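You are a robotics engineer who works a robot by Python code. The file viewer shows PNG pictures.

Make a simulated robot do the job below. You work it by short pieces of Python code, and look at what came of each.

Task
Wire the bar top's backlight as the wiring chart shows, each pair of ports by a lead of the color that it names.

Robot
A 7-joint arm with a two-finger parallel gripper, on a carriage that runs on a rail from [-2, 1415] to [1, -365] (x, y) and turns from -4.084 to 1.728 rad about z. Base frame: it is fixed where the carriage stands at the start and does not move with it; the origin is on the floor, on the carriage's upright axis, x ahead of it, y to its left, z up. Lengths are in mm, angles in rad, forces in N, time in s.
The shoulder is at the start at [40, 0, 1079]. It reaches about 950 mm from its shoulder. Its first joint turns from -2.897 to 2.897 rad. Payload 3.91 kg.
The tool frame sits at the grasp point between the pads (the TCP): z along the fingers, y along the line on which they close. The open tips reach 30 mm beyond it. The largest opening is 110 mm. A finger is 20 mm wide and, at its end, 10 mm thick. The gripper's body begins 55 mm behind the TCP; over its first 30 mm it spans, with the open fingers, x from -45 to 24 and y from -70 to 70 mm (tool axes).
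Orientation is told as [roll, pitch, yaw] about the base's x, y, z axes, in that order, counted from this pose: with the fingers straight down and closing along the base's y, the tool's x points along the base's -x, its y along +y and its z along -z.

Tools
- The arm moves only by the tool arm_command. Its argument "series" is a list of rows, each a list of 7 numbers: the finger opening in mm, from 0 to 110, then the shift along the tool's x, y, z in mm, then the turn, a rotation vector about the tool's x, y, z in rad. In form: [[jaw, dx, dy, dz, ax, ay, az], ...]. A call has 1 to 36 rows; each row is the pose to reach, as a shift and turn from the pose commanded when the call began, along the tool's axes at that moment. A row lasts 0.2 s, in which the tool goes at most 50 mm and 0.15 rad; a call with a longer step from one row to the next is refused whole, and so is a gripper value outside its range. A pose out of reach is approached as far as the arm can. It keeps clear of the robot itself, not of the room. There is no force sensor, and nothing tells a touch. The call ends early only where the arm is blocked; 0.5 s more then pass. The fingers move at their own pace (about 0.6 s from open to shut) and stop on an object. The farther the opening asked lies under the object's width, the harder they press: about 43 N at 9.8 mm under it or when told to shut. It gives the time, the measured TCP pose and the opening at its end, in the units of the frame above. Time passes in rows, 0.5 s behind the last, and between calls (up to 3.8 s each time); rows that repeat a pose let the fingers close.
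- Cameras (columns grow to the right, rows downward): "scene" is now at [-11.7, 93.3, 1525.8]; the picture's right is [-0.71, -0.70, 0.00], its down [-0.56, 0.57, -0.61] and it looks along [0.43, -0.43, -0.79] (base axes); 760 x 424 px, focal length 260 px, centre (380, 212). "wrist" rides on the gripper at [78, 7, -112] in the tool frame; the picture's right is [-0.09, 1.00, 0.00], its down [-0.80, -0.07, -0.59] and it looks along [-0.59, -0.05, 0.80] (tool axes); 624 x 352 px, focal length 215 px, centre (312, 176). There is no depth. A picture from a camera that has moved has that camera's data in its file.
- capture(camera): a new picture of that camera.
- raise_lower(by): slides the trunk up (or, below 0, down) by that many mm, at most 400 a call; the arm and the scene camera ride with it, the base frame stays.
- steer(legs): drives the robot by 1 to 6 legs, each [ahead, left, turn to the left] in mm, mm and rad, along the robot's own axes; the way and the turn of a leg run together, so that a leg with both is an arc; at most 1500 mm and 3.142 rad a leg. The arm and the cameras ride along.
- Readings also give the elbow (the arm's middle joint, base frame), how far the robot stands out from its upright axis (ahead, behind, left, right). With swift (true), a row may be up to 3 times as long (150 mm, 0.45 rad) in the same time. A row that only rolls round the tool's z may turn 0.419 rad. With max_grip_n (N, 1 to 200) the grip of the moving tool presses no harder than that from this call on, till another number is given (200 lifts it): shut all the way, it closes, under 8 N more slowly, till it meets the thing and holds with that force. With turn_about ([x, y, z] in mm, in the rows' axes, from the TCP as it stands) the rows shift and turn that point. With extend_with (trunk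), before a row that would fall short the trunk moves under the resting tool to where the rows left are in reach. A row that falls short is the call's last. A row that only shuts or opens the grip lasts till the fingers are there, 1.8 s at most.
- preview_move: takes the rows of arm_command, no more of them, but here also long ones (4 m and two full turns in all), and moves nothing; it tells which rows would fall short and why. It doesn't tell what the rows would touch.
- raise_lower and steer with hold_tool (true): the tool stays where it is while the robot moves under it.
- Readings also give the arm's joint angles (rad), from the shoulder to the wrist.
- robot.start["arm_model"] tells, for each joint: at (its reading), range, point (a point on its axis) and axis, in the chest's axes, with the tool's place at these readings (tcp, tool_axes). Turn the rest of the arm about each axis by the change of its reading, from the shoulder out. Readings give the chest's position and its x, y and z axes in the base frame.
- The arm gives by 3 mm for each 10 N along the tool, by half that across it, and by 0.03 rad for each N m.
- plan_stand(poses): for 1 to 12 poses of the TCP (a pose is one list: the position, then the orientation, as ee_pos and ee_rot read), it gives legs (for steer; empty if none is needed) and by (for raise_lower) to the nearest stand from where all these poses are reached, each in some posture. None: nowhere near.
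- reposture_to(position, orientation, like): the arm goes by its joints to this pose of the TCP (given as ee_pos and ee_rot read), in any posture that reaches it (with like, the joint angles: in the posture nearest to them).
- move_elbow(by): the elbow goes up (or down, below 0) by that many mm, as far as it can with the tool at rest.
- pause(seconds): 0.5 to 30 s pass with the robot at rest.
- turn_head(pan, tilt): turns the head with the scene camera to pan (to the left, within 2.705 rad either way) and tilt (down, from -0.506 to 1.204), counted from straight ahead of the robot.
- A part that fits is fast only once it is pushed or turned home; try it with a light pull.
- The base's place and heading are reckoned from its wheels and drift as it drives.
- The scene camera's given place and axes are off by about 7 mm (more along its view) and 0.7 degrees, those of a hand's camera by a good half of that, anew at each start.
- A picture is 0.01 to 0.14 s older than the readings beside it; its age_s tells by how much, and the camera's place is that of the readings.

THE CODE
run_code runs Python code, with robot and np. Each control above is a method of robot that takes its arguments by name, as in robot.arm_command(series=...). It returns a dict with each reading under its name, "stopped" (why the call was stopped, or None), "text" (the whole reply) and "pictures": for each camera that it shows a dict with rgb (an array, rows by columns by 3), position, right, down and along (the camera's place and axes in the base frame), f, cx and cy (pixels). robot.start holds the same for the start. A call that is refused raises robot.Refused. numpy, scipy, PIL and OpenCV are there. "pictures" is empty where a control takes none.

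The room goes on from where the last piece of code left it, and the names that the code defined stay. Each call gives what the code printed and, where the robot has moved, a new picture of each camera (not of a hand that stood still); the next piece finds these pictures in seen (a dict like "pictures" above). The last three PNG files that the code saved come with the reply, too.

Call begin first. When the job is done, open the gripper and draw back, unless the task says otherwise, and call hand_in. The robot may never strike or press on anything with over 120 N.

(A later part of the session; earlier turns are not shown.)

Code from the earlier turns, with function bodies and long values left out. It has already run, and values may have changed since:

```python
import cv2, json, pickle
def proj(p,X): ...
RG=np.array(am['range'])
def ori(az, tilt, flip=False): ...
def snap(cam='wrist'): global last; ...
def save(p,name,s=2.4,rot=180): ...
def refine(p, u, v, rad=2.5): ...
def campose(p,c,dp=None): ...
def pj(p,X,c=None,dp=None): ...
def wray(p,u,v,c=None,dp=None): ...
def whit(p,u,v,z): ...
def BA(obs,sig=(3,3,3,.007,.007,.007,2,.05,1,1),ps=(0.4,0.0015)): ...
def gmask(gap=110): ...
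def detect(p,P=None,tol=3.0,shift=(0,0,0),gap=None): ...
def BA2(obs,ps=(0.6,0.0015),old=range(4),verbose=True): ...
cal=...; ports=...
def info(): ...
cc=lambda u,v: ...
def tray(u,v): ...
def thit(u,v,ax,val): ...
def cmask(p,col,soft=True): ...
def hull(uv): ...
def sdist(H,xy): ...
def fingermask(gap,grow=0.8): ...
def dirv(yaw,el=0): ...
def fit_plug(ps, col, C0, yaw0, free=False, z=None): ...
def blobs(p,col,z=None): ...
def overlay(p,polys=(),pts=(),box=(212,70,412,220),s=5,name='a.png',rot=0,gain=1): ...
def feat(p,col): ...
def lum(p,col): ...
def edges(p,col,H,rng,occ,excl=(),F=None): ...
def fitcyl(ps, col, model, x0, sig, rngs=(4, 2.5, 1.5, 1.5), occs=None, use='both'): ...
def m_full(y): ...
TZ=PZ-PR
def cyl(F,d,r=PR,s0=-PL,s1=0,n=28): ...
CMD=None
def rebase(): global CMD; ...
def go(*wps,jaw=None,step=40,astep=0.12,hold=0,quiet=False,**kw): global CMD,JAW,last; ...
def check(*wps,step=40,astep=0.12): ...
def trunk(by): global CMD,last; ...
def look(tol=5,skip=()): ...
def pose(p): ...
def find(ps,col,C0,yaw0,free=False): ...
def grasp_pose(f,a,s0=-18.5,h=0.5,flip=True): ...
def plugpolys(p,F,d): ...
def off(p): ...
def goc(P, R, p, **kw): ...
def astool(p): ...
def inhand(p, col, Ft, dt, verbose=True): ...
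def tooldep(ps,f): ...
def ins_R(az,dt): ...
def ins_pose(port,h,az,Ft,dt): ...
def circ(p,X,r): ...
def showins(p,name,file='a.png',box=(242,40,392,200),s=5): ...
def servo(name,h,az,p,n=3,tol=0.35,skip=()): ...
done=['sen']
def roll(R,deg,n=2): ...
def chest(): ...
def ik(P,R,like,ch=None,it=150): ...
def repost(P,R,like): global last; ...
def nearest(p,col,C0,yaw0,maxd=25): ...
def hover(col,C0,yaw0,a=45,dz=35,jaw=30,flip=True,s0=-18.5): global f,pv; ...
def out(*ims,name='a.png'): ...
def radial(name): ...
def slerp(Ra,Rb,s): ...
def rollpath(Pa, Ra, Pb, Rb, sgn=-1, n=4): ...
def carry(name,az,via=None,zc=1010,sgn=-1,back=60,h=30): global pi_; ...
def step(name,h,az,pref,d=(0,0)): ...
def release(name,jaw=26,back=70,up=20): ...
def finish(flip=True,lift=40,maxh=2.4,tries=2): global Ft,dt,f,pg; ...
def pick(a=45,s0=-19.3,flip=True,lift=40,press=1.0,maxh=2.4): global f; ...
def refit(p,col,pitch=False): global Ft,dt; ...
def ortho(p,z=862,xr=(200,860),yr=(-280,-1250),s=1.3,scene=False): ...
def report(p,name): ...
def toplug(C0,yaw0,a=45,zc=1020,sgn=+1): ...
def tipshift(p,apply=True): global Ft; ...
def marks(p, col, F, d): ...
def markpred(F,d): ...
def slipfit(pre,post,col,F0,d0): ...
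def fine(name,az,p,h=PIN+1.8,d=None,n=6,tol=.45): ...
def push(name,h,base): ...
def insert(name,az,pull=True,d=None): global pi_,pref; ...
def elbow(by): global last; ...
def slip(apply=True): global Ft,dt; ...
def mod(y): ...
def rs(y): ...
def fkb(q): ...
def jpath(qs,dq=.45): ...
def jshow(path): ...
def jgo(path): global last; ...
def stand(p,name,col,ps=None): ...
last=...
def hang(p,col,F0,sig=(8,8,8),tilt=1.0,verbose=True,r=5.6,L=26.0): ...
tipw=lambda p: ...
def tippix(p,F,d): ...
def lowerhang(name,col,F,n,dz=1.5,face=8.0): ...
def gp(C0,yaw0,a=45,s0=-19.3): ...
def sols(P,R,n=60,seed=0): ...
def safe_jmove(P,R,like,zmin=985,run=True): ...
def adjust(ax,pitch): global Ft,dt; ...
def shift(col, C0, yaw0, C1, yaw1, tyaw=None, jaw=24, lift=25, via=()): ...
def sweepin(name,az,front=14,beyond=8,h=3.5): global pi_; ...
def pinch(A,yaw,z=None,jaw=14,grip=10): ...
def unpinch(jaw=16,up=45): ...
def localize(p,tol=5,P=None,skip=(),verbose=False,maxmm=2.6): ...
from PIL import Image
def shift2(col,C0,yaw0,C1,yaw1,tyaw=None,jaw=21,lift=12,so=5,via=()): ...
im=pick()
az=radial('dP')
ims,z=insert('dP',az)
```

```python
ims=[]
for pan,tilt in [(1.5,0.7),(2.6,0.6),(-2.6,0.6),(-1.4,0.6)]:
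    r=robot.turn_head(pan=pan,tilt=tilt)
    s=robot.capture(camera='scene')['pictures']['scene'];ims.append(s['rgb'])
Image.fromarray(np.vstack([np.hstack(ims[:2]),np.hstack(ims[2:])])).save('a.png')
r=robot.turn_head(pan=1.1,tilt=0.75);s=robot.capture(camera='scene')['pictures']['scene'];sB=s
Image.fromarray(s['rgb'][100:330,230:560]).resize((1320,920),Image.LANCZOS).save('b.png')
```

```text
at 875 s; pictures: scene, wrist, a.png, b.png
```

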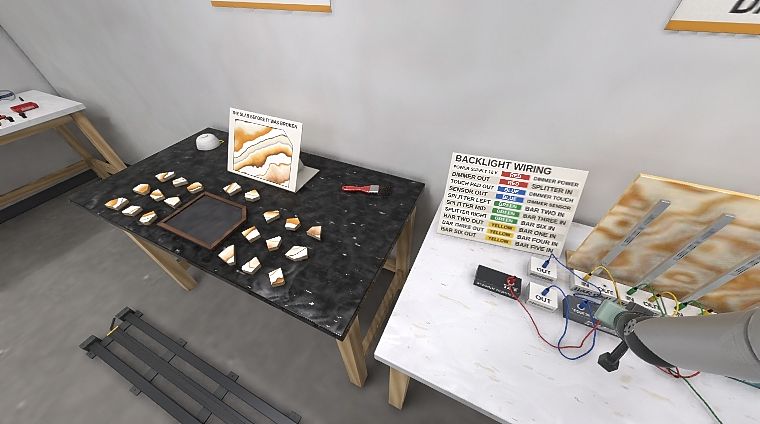

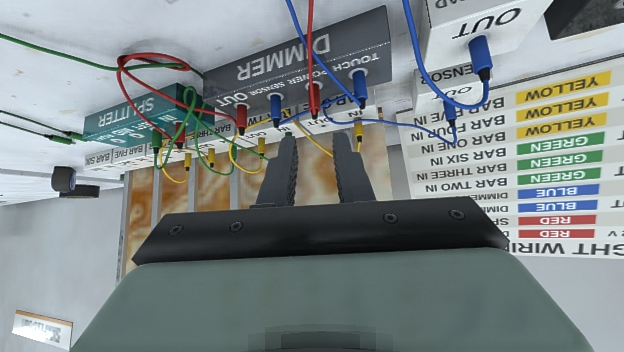

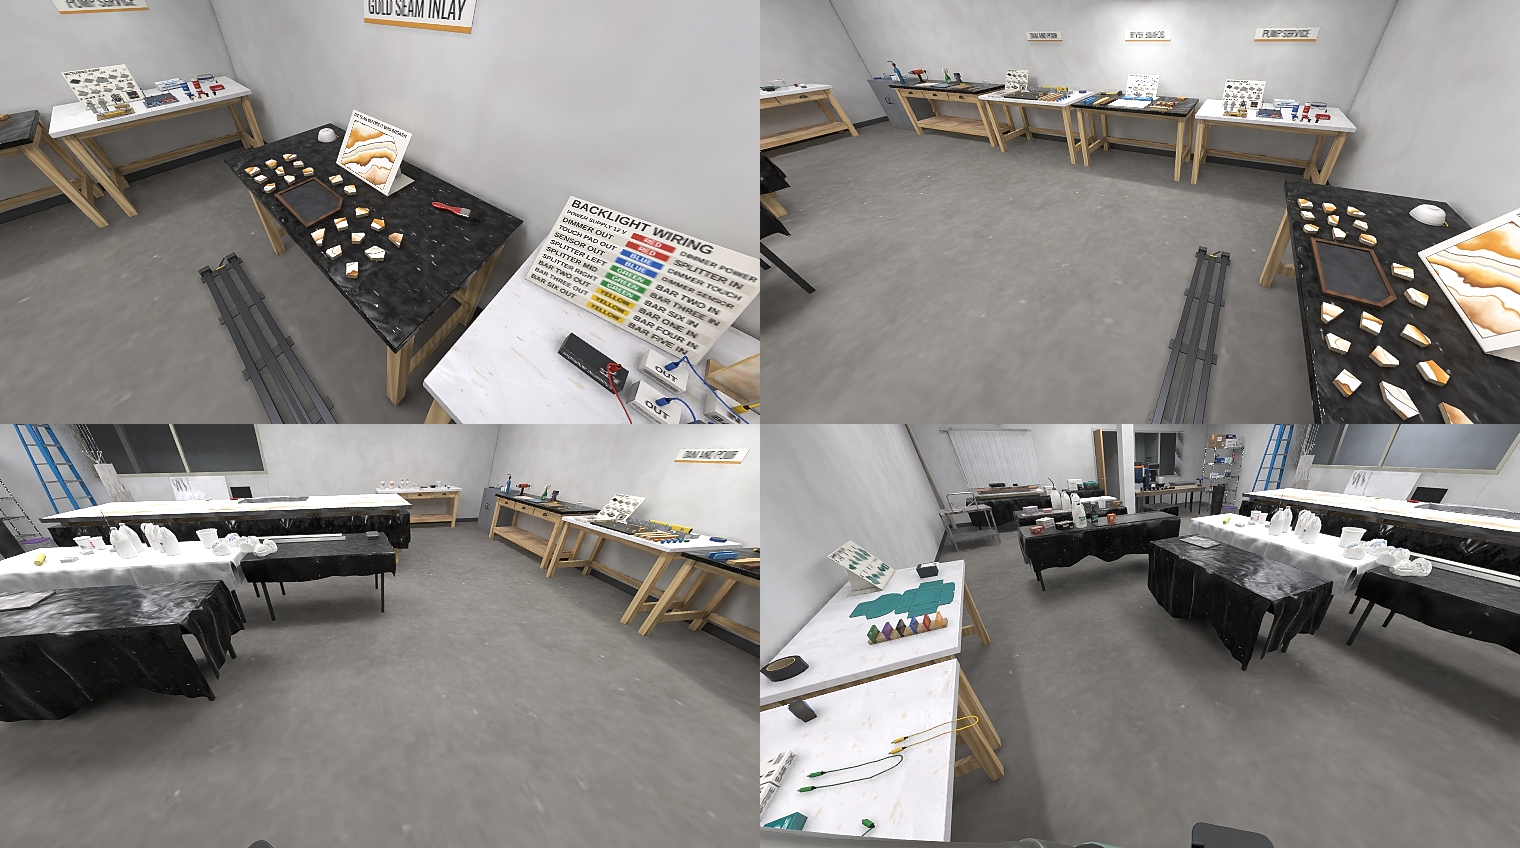

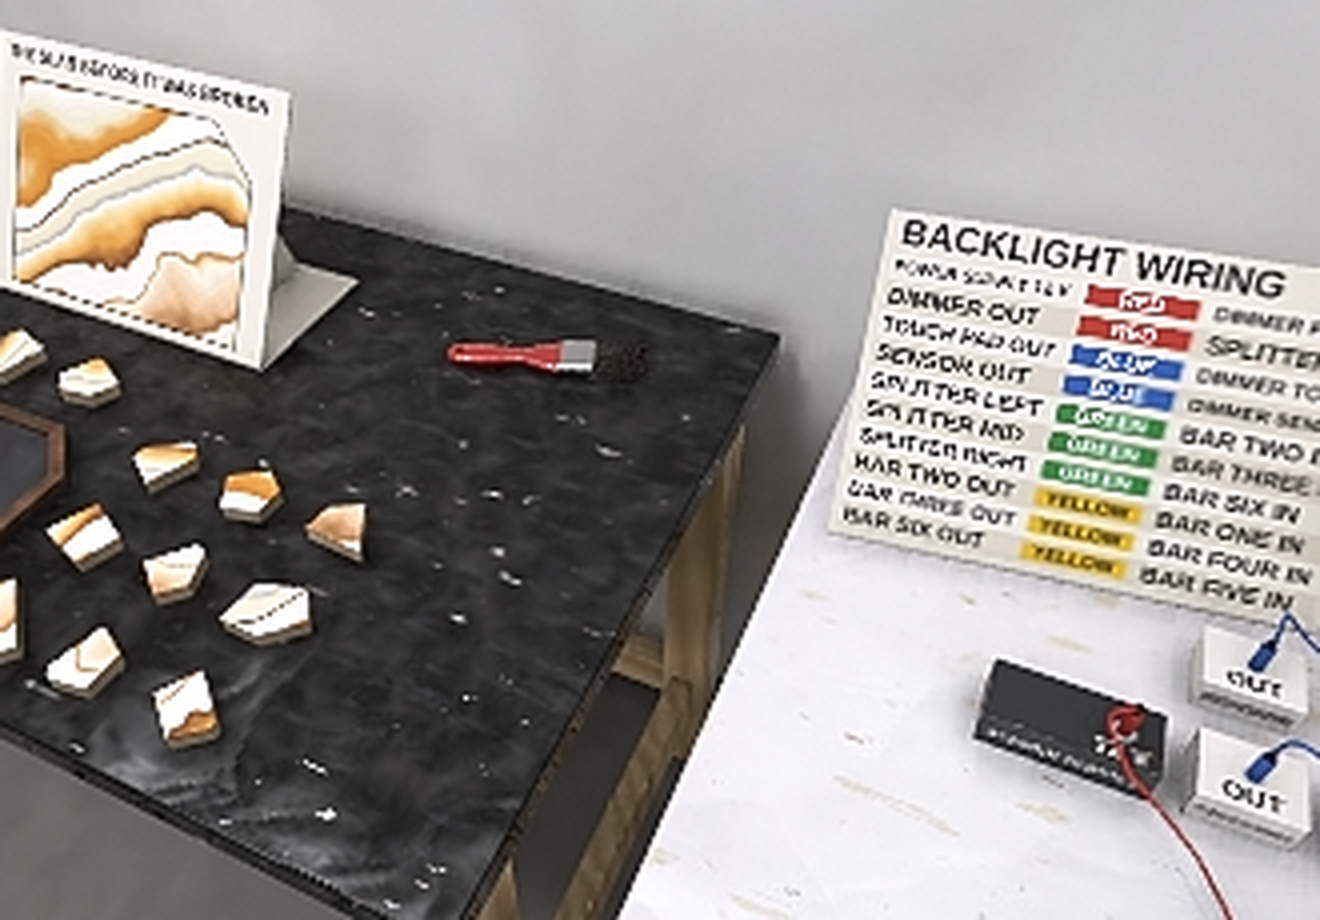

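```python
def shit(s,u,v,z):
    d=np.array(s['along'])+np.array(s['right'])*(u-s['cx'])/s['f']+np.array(s['down'])*(v-s['cy'])/s['f'];o=np.array(s['position']);return o+d*(z-o[2])/d[2]
for z in (800,860,900): print(z,shit(sB,230+447/4,100+353/4,z).round(0),shit(sB,230+648/4,100+362/4,z).round(0))
```

```text
800 [982. 446. 800.] [1073.  209.  800.]
860 [918. 400. 860.] [1002.  180.  860.]
900 [875. 369. 900.] [955. 161. 900.]
at 875 s; pictures: none, as the robot has not moved
```

```python
robot.turn_head(pan=-0.25,tilt=0.85)
go(([540,-600,1040],ori(-20,30)),([500,-800,1040],ori(-40,20)),([470,-900,1020],ori(-48,10)),jaw=100,step=35,hold=1)
p=look(skip=done)
out(ortho(p,862,(280,800),(-680,-1200),1.7))
```

```text
pos [469.5, -897.3, 1020.5] err [-0.5  2.7  0.5] [ 0.001 -0.002 -0.003] gap 100.1 q [ 0.19  0.82 -0.01  1.3   0.02  0.85 -0.03]
at 880 s; pictures: scene, wrist, a.png
```

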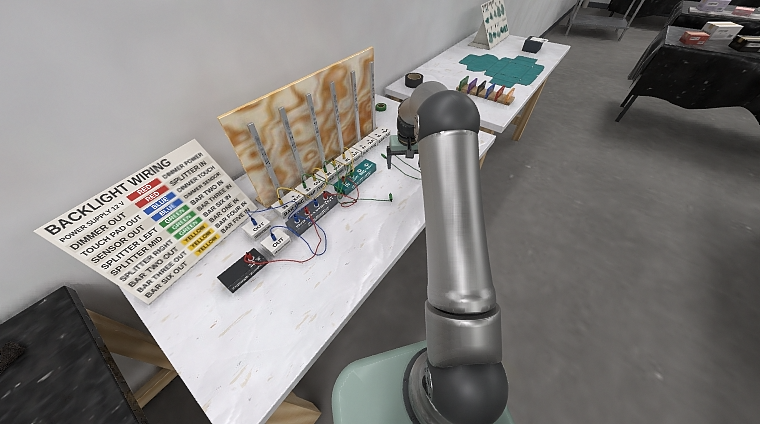

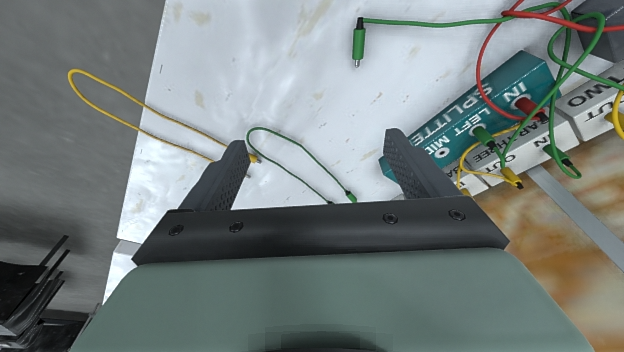

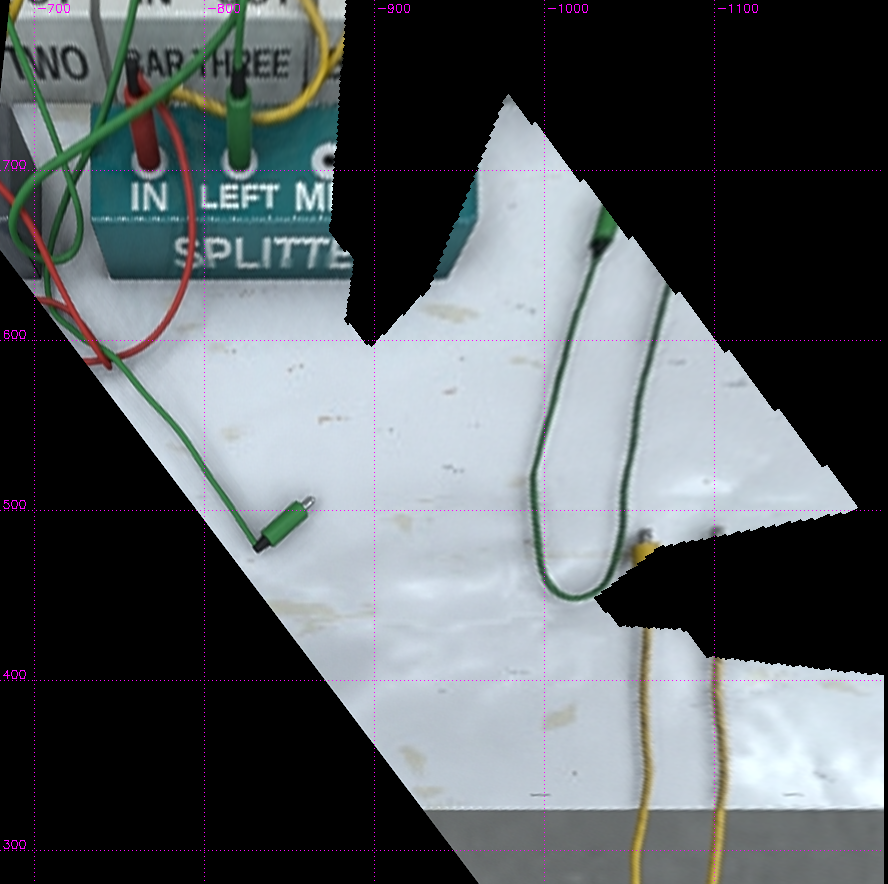

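```python
def tpose(A,yaw,a,flip=True,h=1.8):
    R=ori(yaw,a,flip);return np.r_[A[:2],TZ+h]-R@np.array([-10 if flip else 10,0,30]),R
A=np.array([545,-1000.]);G,R=tpose(A,-14,45)
for like in ([0.4,0.7,0.9,2.1,0.7,-.5,2.0],[0.3,1,0,1.2,0,0.3,2.8],[0.3,1,0,1.2,0,0.3,-2.8],[0.3,1,0,1.2,1,0.3,2]):
    q,e,el,w=ik(G,R,like);print(q.round(2),round(e,1),el.round(0),w.round(0))
print(RG.round(2))
```

```text
[0.58 1.29 0.49 1.04 0.41 0.39 1.83] 0.0 [ 170. -743. 1220.] [ 391. -962. 1034.]
[ 0.67  1.34  0.7   1.04 -0.03  0.37  2.11] 0.0 [ 147. -754. 1203.] [ 391. -962. 1034.]
[ 0.86  1.8   1.64  1.04 -1.56  0.76 -2.98] 0.0 [  89. -763. 1062.] [ 391. -961. 1034.]
[0.44 1.24 0.18 1.04 0.93 0.48 1.54] 0.0 [ 208. -722. 1234.] [ 391. -962. 1034.]
[[-2.86  2.86]
 [-1.47  2.06]
 [-2.57  2.57]
 [ 0.03  2.57]
 [-2.86  2.86]
 [-2.01  2.01]
 [-3.    3.  ]]
at 880 s; pictures: none, as the robot has not moved
```

```python
Gh=G+[-25,10,110]
safe_jmove(Gh,R,[0.45,1.1,0.3,1.2,0.8,0.3,1.7],zmin=975)
go((G+[0,0,30],R),jaw=16,hold=1,step=25)
p=look(skip=done)
out(ortho(p,861,(480,720),(-920,-1120),3),overlay(p,[],[],(252,60,372,210),4,None))
```

```text
to [0.52 1.   0.27 1.22 0.75 0.5  1.7 ] ik err 0.0 hand box [ 474. -987.  997.] [ 510. -900. 1015.]
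q [0.51, 0.993, 0.25, 1.22, 0.77, 0.517, 1.696] elbow [171.1, -701.4, 1324.1] chest [0.8, -369.8, 1145.3]
pos [529.5, -998.1, 919.8] err [-1.8 -1.5  1.2] [-0.002 -0.    -0.008] gap 16.3 q [0.48 1.19 0.26 1.07 0.78 0.46 1.65]
at 887 s; pictures: scene, wrist, a.png
```

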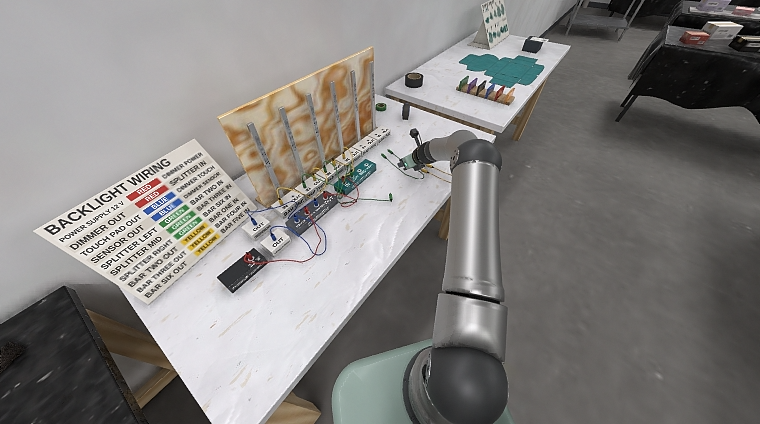

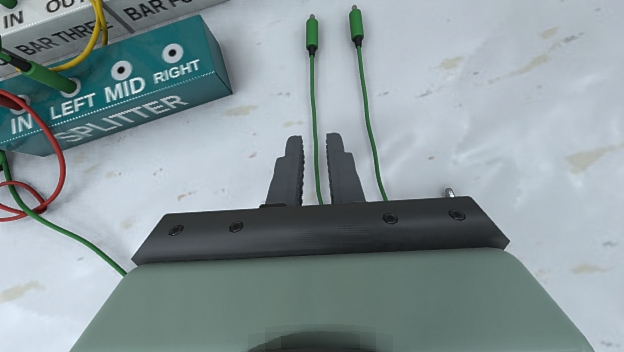

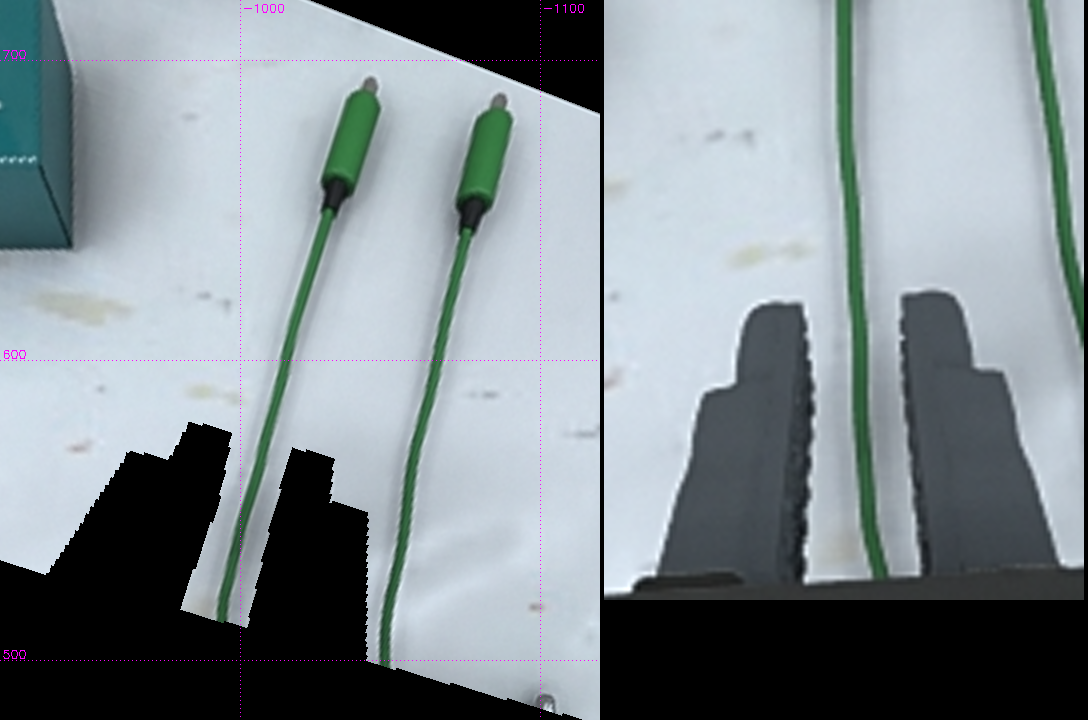

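```python
A=np.array([547,-1001.5]);G,R=tpose(A,-15,45,h=1.0)
goc(G,R,p,step=8,hold=1,quiet=True);go(CMD,jaw=0,hold=3,max_grip_n=20,quiet=True);print('gap',last['finger_gap'])
P0=CMD[0].copy();ims=[]
robot.turn_head(pan=0.1,tilt=0.9)
go((P0+[0,0,4],R),(P0+[-90,45,4],R),step=15,hold=1,quiet=True)
for dz in (40,80,130):
    go((P0+[-90,45,dz],R),step=15,hold=3,quiet=True);p=look(skip=done);s=snap('scene')
    u,v=proj(s,CMD[0]+[60,-15,-50]).astype(int)
    ims.append(np.vstack([cv2.resize(s['rgb'][v-30:v+30,u-35:u+35],None,fx=6,fy=6,interpolation=cv2.INTER_CUBIC),overlay(p,[],[],(242,20,382,210),3,None)]))
print('gap',last['finger_gap']);out(*ims)
```

```text
gap 0.8
gap 1.9
at 899 s; pictures: scene, wrist, a.png
```

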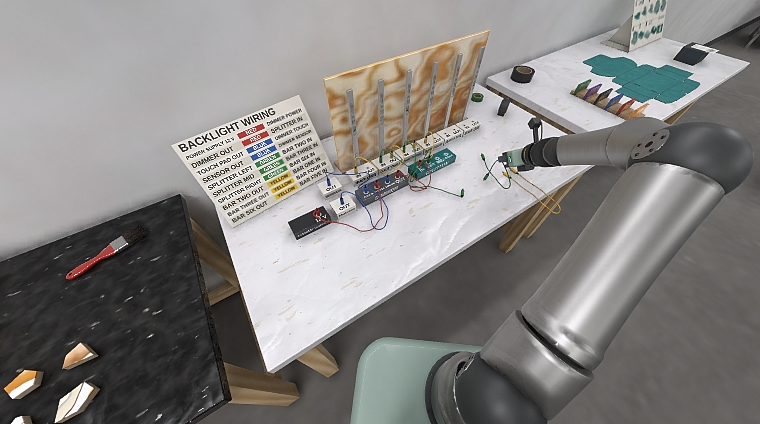

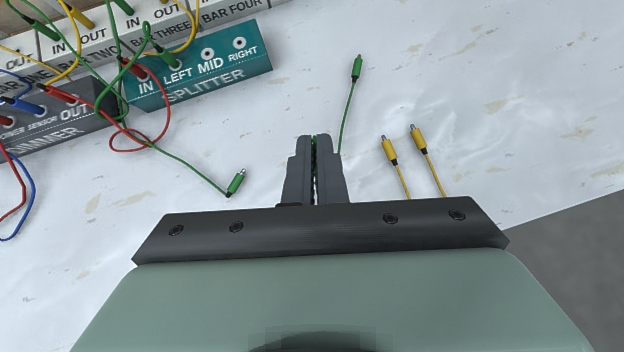

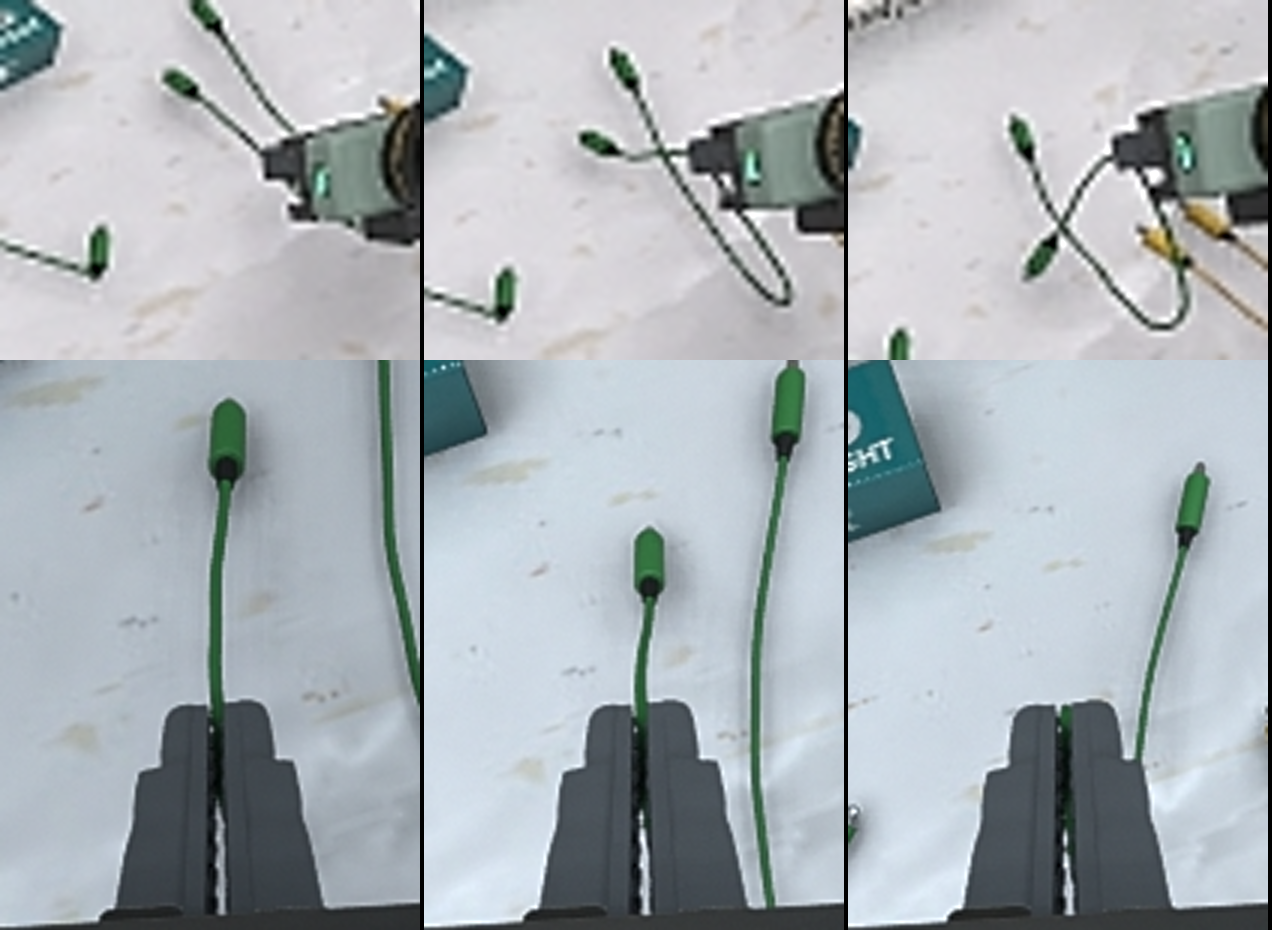

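```python
tipl=np.array([-9,0,29.]);Tp=CMD[0]+CMD[1]@tipl+[0,0,25]
def planeview(s,O,yaw,r=(-60,130),zr=(60,-170),k=2.6):
    a=np.arange(r[0],r[1],1/k);z=np.arange(zr[0],zr[1],-1/k);Z,Aa=np.meshgrid(z,a,indexing='ij')
    P=O+Aa[...,None]*dirv(yaw)+Z[...,None]*np.array([0,0,1.]);uv=proj(s,P).astype(np.float32)-.5
    im=cv2.remap(s['rgb'],uv[...,0],uv[...,1],cv2.INTER_CUBIC)
    for x in range(-50,r[1],50): im[::5,int((x-r[0])*k)]=(255,0,255)
    for x in range(-150,zr[0],50): im[int((zr[0]-x)*k),::5]=(255,0,255)
    return im
ims=[]
for a in (45,70,92):
    R=ori(-15,a,True);go((Tp-R@tipl,R),step=15,astep=.08,hold=5,quiet=True);s=snap('scene');ims.append(planeview(s,Tp,-15))
p=look(skip=done);print(Tp,last['finger_gap']);out(*ims)
```

```text
[ 459.06528175 -956.06791831 1014.72609632] 1.9
at 906 s; pictures: scene, wrist, a.png
```

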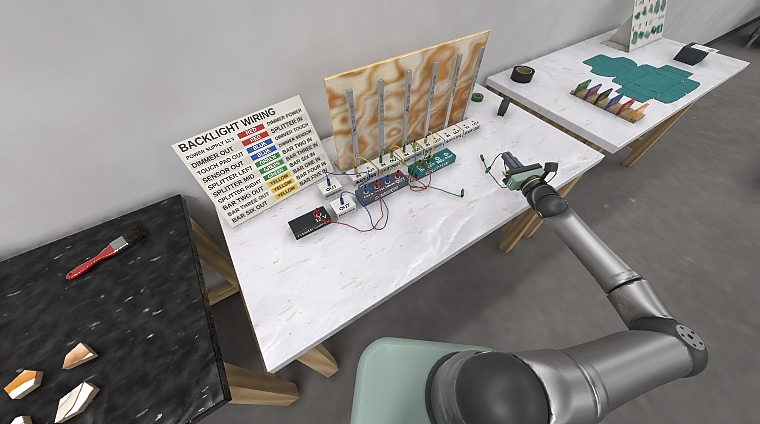

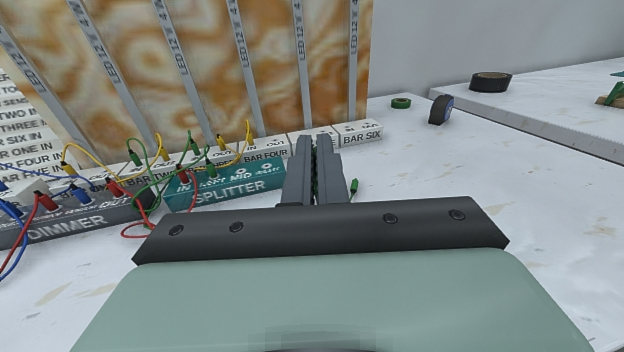

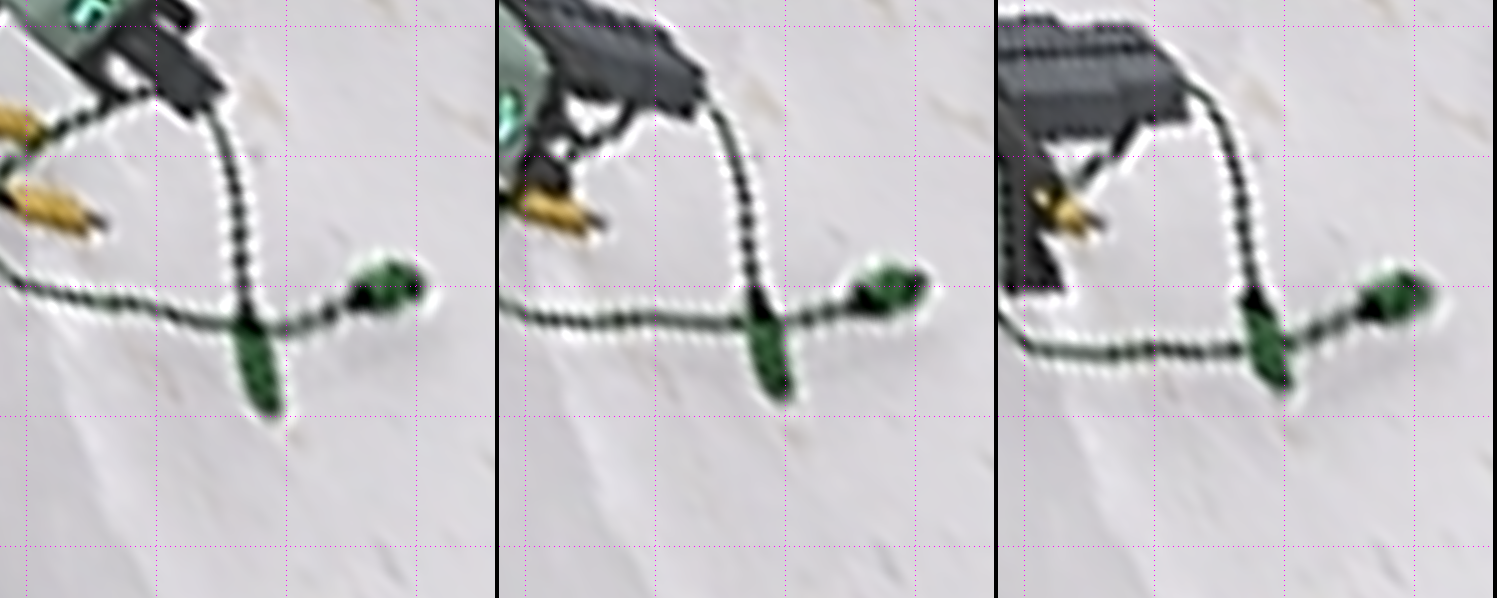

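```python
az=radial('sR');R=ori(az,22,True);Tp=np.r_[ports['sR'][:2]-dirv(az)[:2]*14,1062]
wps=[(np.r_[470,-950,1062.]-ori(-20,55,True)@tipl,ori(-20,55,True)),(Tp-R@tipl,R)]
check(*wps);go(*wps,step=15,astep=.08,hold=8)
p=look(skip=done+['sR']);s=snap('scene')
out(planeview(s,Tp,az,zr=(40,-190)),overlay(p,[circ(p,ports['sR'],8)] if False else [],[pj(p,ports['sR'])],(252,40,372,160),5,None))
```

```text
every row is in reach
pos [653.9, -902.1, 1092.0] err [-0.   0.8 -0.3] [-0.006 -0.006 -0.001] gap 1.9 q [-0.1   1.2  -0.58  0.46  0.58  1.16  3.01]
at 917 s; pictures: scene, wrist, a.png
```

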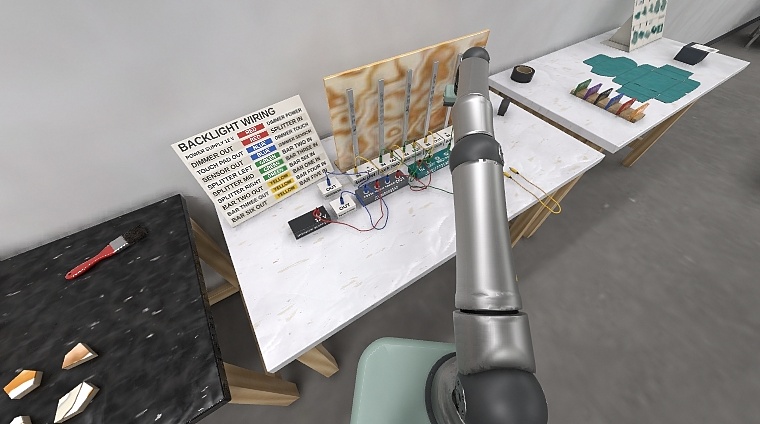

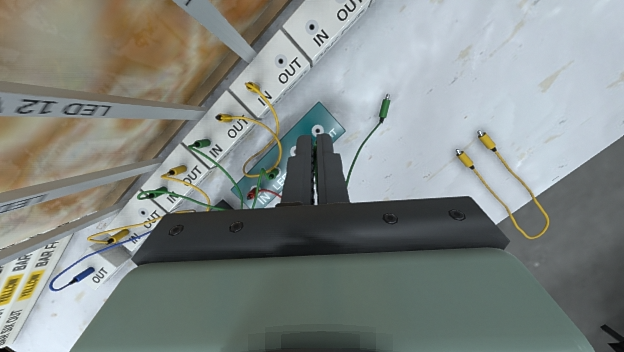

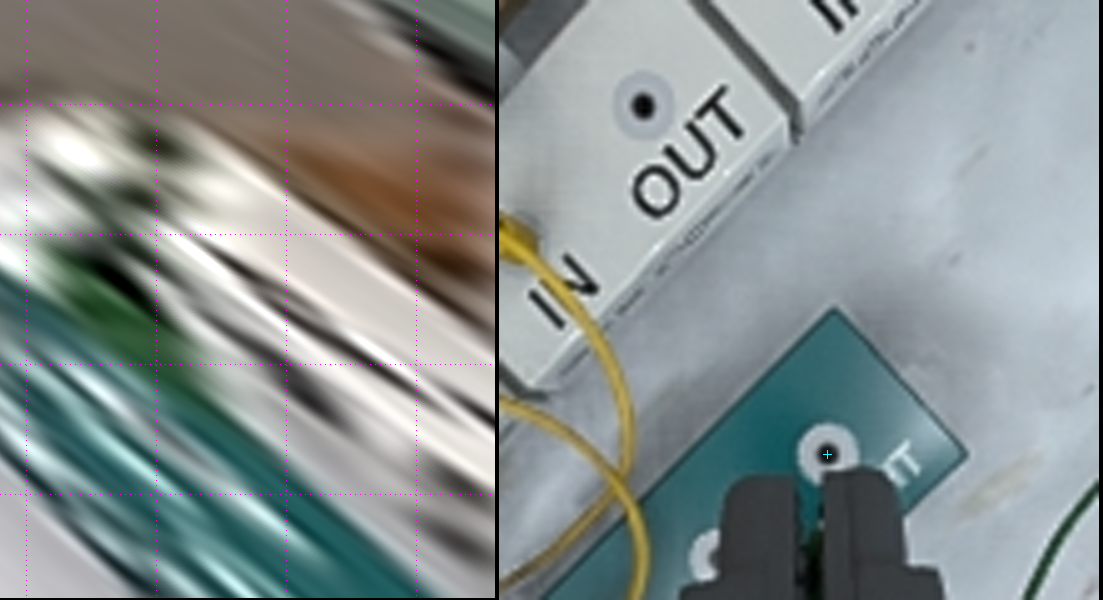

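```python
R1=ori(az,26,False);Pb=np.r_[ports['sR'][:2]-dirv(az)[:2]*45,1095]
Pa=CMD[0]-dirv(az)*30
wps=[(Pa,CMD[1])]+rollpath(Pa,CMD[1],Pb,R1,-1)
check(*wps);go(*wps,step=15,astep=.1,hold=8)
p=look(skip=done+['sR'])
u,v=pj(p,ports['sR']).astype(int);print(u,v)
out(overlay(p,[],[pj(p,ports['sR'])],(252,0,372,150),5,None,180))
```

```text
every row is in reach
pos [631.6, -885.1, 1095.0] err [-0.1 -0.3  0.3] [-0.004 -0.002 -0.001] gap 1.9 q [-0.02  0.94 -0.1   0.91  0.1   0.84  0.25]
pos [631.1, -885.5, 1095.6] err [-0.7 -0.6  0.6] [-0.001 -0.006 -0.001] gap 1.9 q [ 0.01  0.93 -0.04  0.92  0.04  0.83 -0.02]
311 47
at 930 s; pictures: scene, wrist, a.png
```

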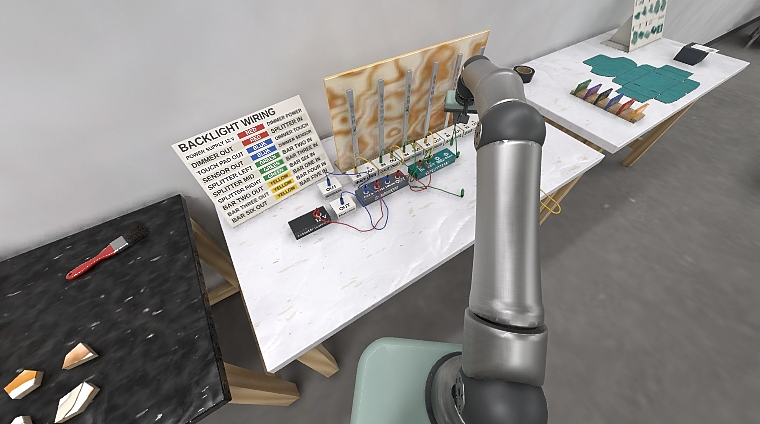

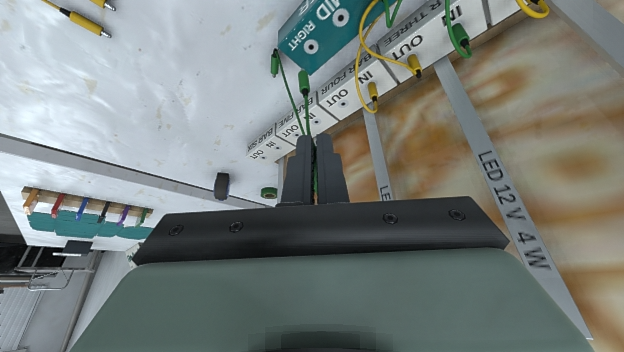

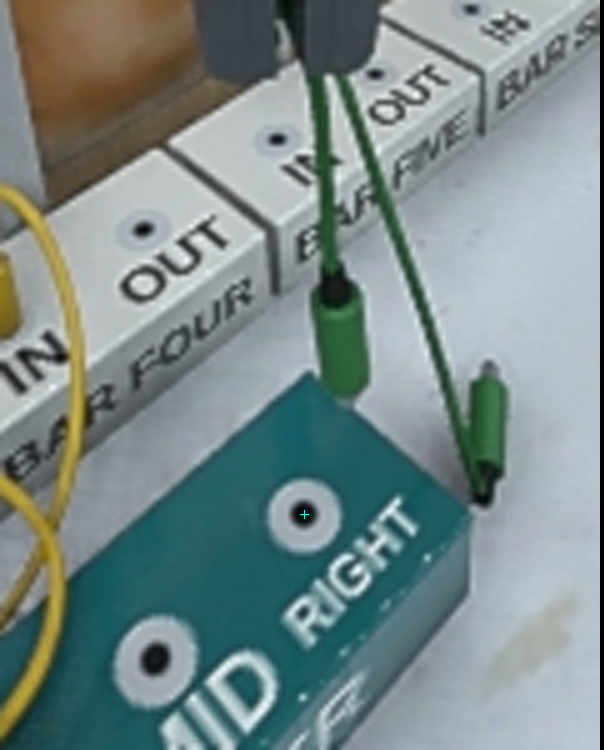

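```python
def un(box,s,x,y): return np.array([box[2]-x/s,box[3]-y/s])   # pixel of a picture turned by 180
bx=(252,0,372,150);uvF=un(bx,5,343,385);o,d=wray(p,*uvF);Pm,Rm=pose(p);print('cam',o.round(0),'grip',(Pm+Rm@tipl).round(0))
for t in (220,240,260,280): print(t,(o+d*t).round(0),np.linalg.norm(o+d*t-(Pm+Rm@tipl)).round(0))
F,dd=hang(p,'green',o+d*255,sig=(25,25,25),tilt=12)
print(F-ports['sR'],np.linalg.norm(F-dd*35.3-(Pm+Rm@tipl)))
out(overlay(p,plugpolys(p,F,dd),[pj(p,ports['sR'])],(282,30,342,110),8,None,180))
```

```text
cam [ 542. -807. 1161.] grip [ 647. -898. 1073.]
220 [ 637. -899.  985.] 89.0
240 [ 646. -908.  969.] 104.0
260 [ 654. -916.  953.] 121.0
280 [ 663. -924.  937.] 139.0
hang face [ 666.3 -928.7  934.5] lean [-4.5 -1.5] rms 0.23 48
[ -0.3878061  -15.44364559  38.45797418] 109.99298901461447
at 930 s; pictures: a.png
```

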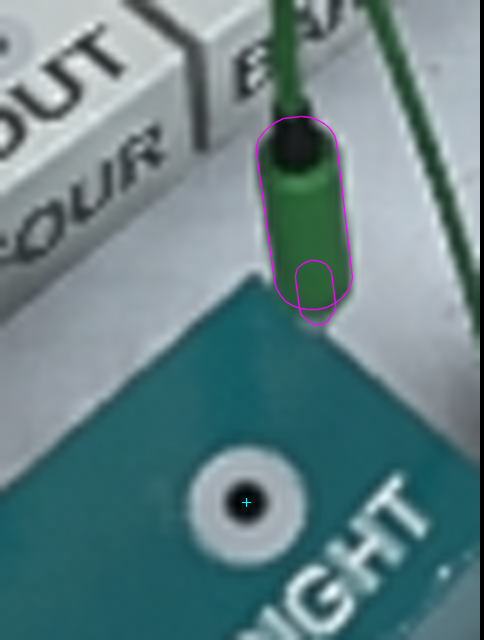

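```python
tipw=F+dd*9;o,_=campose(p,cal);ray=(tipw-o)/np.linalg.norm(tipw-o);uvt=pj(p,tipw);Pc0=CMD[0].copy();Rc0=CMD[1].copy()
D0=ports['sR']-tipw;ims=[];Fl=F-pose(p)[0]
for back in (24,12,6,2,-2,-6,-10):
    go((Pc0+D0-ray*back,Rc0),step=6,hold=5,quiet=True);q=look(skip=done+['sR'])
    F2,d2=hang(q,'green',pose(q)[0]+Fl,sig=(3,3,3),tilt=8,verbose=False)
    print(back,'tip px',pj(q,F2+d2*9).round(1),'hole px',pj(q,ports['sR']).round(1),'rel',(F2-pose(q)[0]-Fl).round(1),d2.round(2))
    ims.append(overlay(q,[],[],(290,52,316,104),7,None,180,gain=1.2))
out(*ims)
```

```text
24 tip px [308.1  72.6] hole px [301.9  70.9] rel [4.2 1.4 0.6] [ 0.2   0.2  -0.96]
12 tip px [305.5  71.1] hole px [301.6  70.7] rel [2.1 1.1 0.4] [ 0.05  0.1  -0.99]
6 tip px [305.   71.5] hole px [301.5  70.3] rel [2.4 0.9 0.8] [ 0.01  0.06 -1.  ]
2 tip px [303.1  70.2] hole px [301.9  70. ] rel [ 0.2  0.7 -0.3] [-0.02 -0.05 -1.  ]
-2 tip px [304.5  70.7] hole px [301.5  70.2] rel [1.7 1.3 0.2] [-0.02 -0.   -1.  ]
-6 tip px [302.8  70.6] hole px [301.8  70.2] rel [-0.  0. -0.] [ 0. -0. -1.]
-10 tip px [303.   70.4] hole px [301.4  70.4] rel [0. 0. 0.] [-0. -0. -1.]
at 946 s; pictures: scene, wrist, a.png
```

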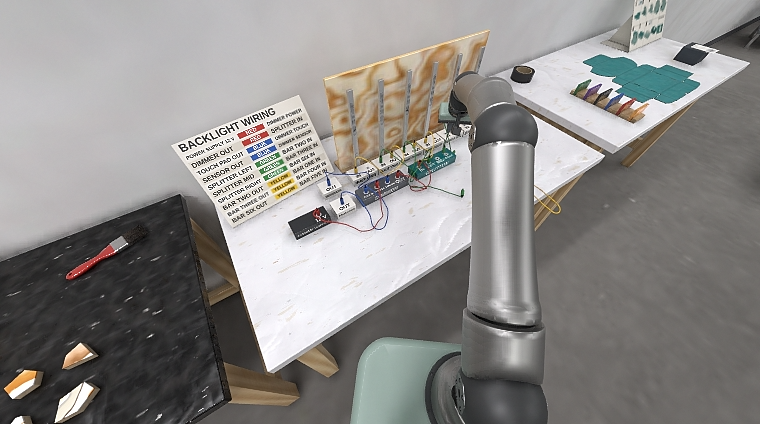

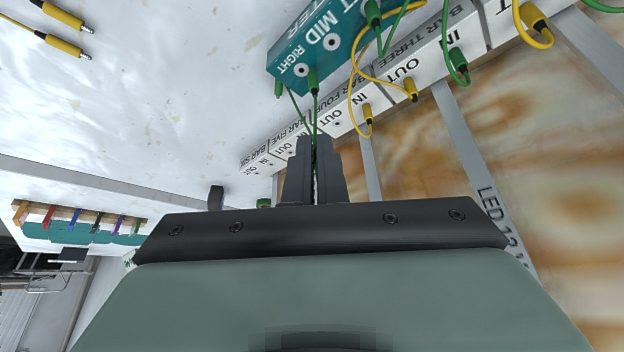

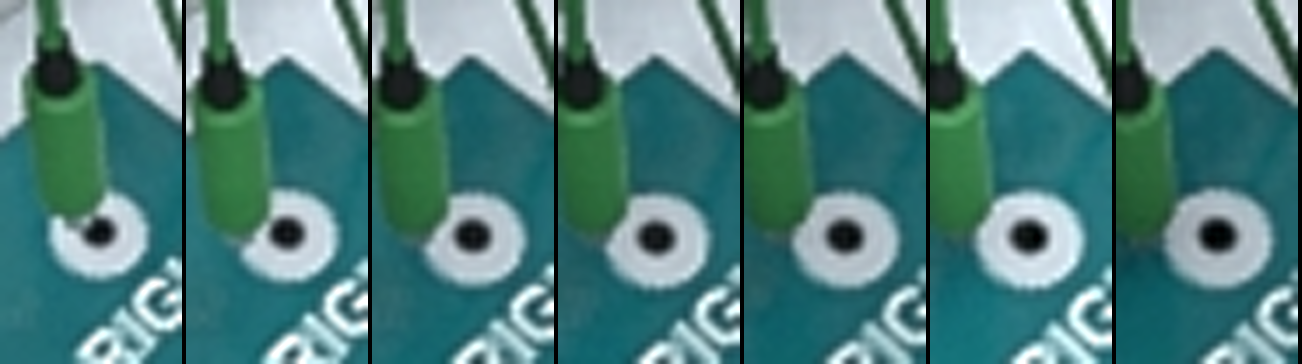

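```python
go((CMD[0]+[0,0,15],Rc0),step=6,hold=2,quiet=True);last=robot.pause(seconds=10)
p=look(skip=done+['sR']);o,d=wray(p,313,73);F,dd=hang(p,'green',o+d*275,sig=(15,15,15),tilt=8)
Pm,Rm=pose(p);print(F-ports['sR'],np.linalg.norm(F-dd*35.3-(Pm+Rm@tipl)))
ims=[overlay(p,plugpolys(p,F,dd),[],(290,40,326,104),6,None,180,gain=1.2)]
tipw=F+dd*9;o,_=campose(p,cal);ray=(tipw-o)/np.linalg.norm(tipw-o);Pc0=CMD[0].copy();D0=ports['sR']-tipw;Fl=F-Pm
for back in (12,6,0,-5,-10,-15):
    go((Pc0+D0-ray*back,Rc0),step=6,hold=4,quiet=True);q=look(skip=done+['sR'])
    F2,d2=hang(q,'green',pose(q)[0]+Fl,sig=(6,6,6),tilt=8,verbose=False)
    print(back,CMD[0].round(1),'tip px',pj(q,F2+d2*9).round(1),'hole px',pj(q,ports['sR']).round(1),'rel',(F2-pose(q)[0]-Fl).round(1),d2.round(2))
    ims.append(overlay(q,[],[],(300,50,326,104),7,None,180,gain=1.2))
out(*ims)
```

```text
hang face [ 676.8 -909.4  913.7] lean [-3.8 -0.5] rms 0.19 42
[10.06147885  3.85070089 17.61113116] 106.86339495008713
12 [ 622.4 -872.4 1073.5] tip px [312.7  71.5] hole px [309.3  69.7] rel [-1.2  6.3  8.9] [-0.03  0.   -1.  ]
6 [ 625.  -874.7 1068.7] tip px [310.5  70.4] hole px [308.9  70.1] rel [ 1.4  1.1 -0.6] [-0.05 -0.04 -1.  ]
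0 [ 627.7 -877.1 1063.8] tip px [315.2  68. ] hole px [309.5  70.4] rel [ 3.2  2.4 -3.4] [ 0.06  0.42 -0.91]
-5 [ 629.9 -879.1 1059.8] tip px [316.   66.9] hole px [309.   70.5] rel [ 2.5  3.8 -2.4] [ 0.01  0.51 -0.86]
-10 [ 632.1 -881.1 1055.8] tip px [309.7  70.4] hole px [309.4  70. ] rel [-4.3  5.2  9.8] [-0.13  0.03 -0.99]
-15 [ 634.3 -883.1 1051.8] tip px [309.1  71.1] hole px [308.9  70.3] rel [-0.2  1.1  4.1] [-0.21  0.05 -0.98]
at 966 s; pictures: scene, wrist, a.png
```

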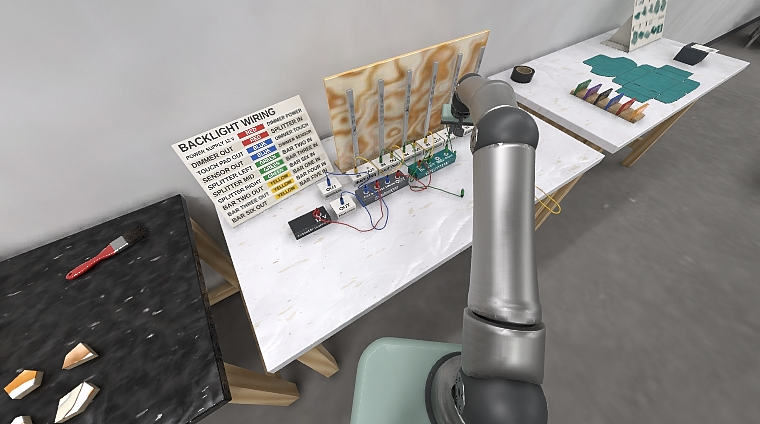

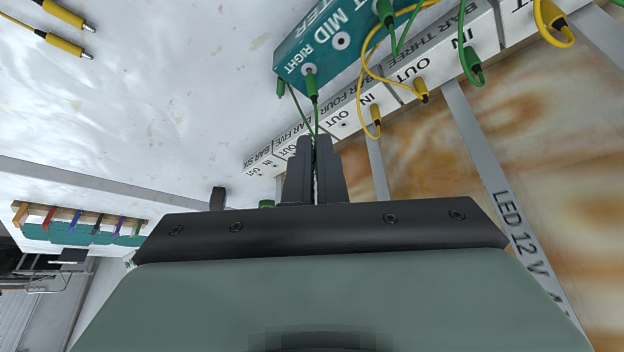

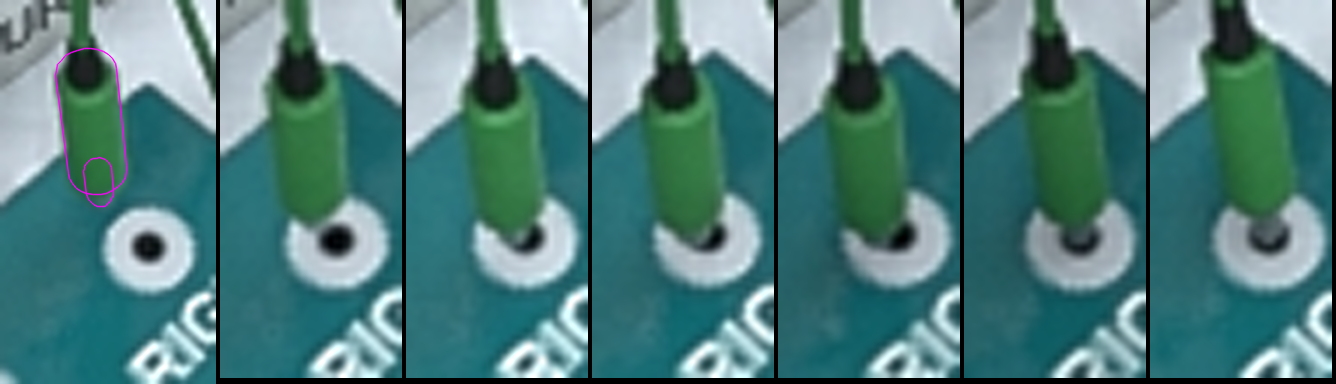

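```python
Ptd=Pc0+D0+ray*6-Rc0[:,1]*2.0
def peck(H,under,wait=4):
    global CMD,last
    go((Ptd+[0,0,6],Rc0),step=6,hold=6,quiet=True);q=look(skip=done+['sR']);ims=[overlay(q,[],[],(296,50,326,110),6,None,180,gain=1.2)]
    go((Ptd+[0,0,H],Rc0),step=12,hold=2,quiet=True);last=robot.pause(seconds=wait)
    d=Rc0.T@np.array([0,0,-(H+under)]);rows=[[0,*map(float,d),0,0,0]]*4
    last=robot.arm_command(series=rows,swift=True);CMD=(Ptd-[0,0,under],Rc0);print(last['ee_pos'],last['stopped'])
    q=look(skip=done+['sR']);u,v=pj(q,ports['sR']).astype(int);ims.append(overlay(q,[],[],(u-35,v-20,u+35,v+60),4.5,None,180,gain=1.2))
    return ims
out(*peck(60,25))
```

```text
[628.8, -881.3, 1034.9] None
at 978 s; pictures: scene, wrist, a.png
```

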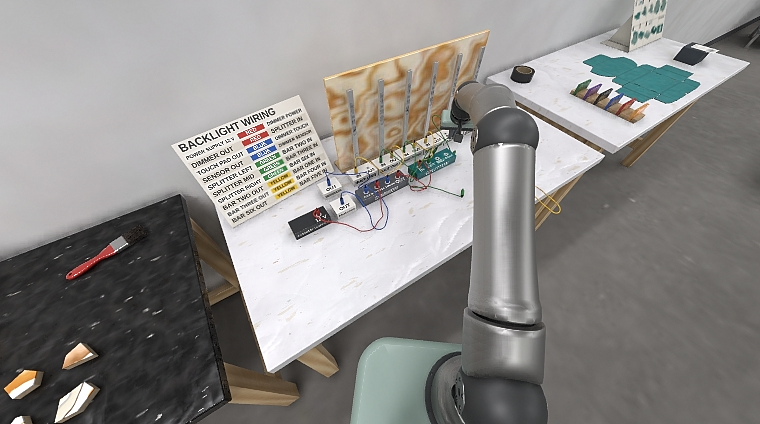

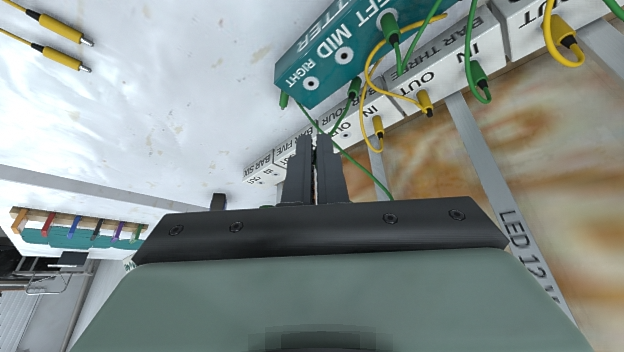

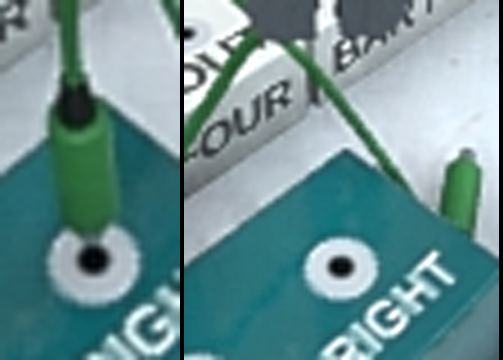

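```python
go((Ptd+[0,0,50],Rc0),step=8,hold=4,quiet=True)
p=look(skip=done+['sR']);ims=[overlay(p,[],[],(232,0,412,210),3,None,180)]
go((np.r_[560,-960,1100.],ori(-40,20)),step=15,hold=3,quiet=True)
p=look(skip=done);s=snap('scene');ims.append(overlay(p,[],[],(232,0,412,210),3,None,180));out(*ims);print(last['finger_gap'])
```

```text
1.9
at 990 s; pictures: scene, wrist, a.png
```

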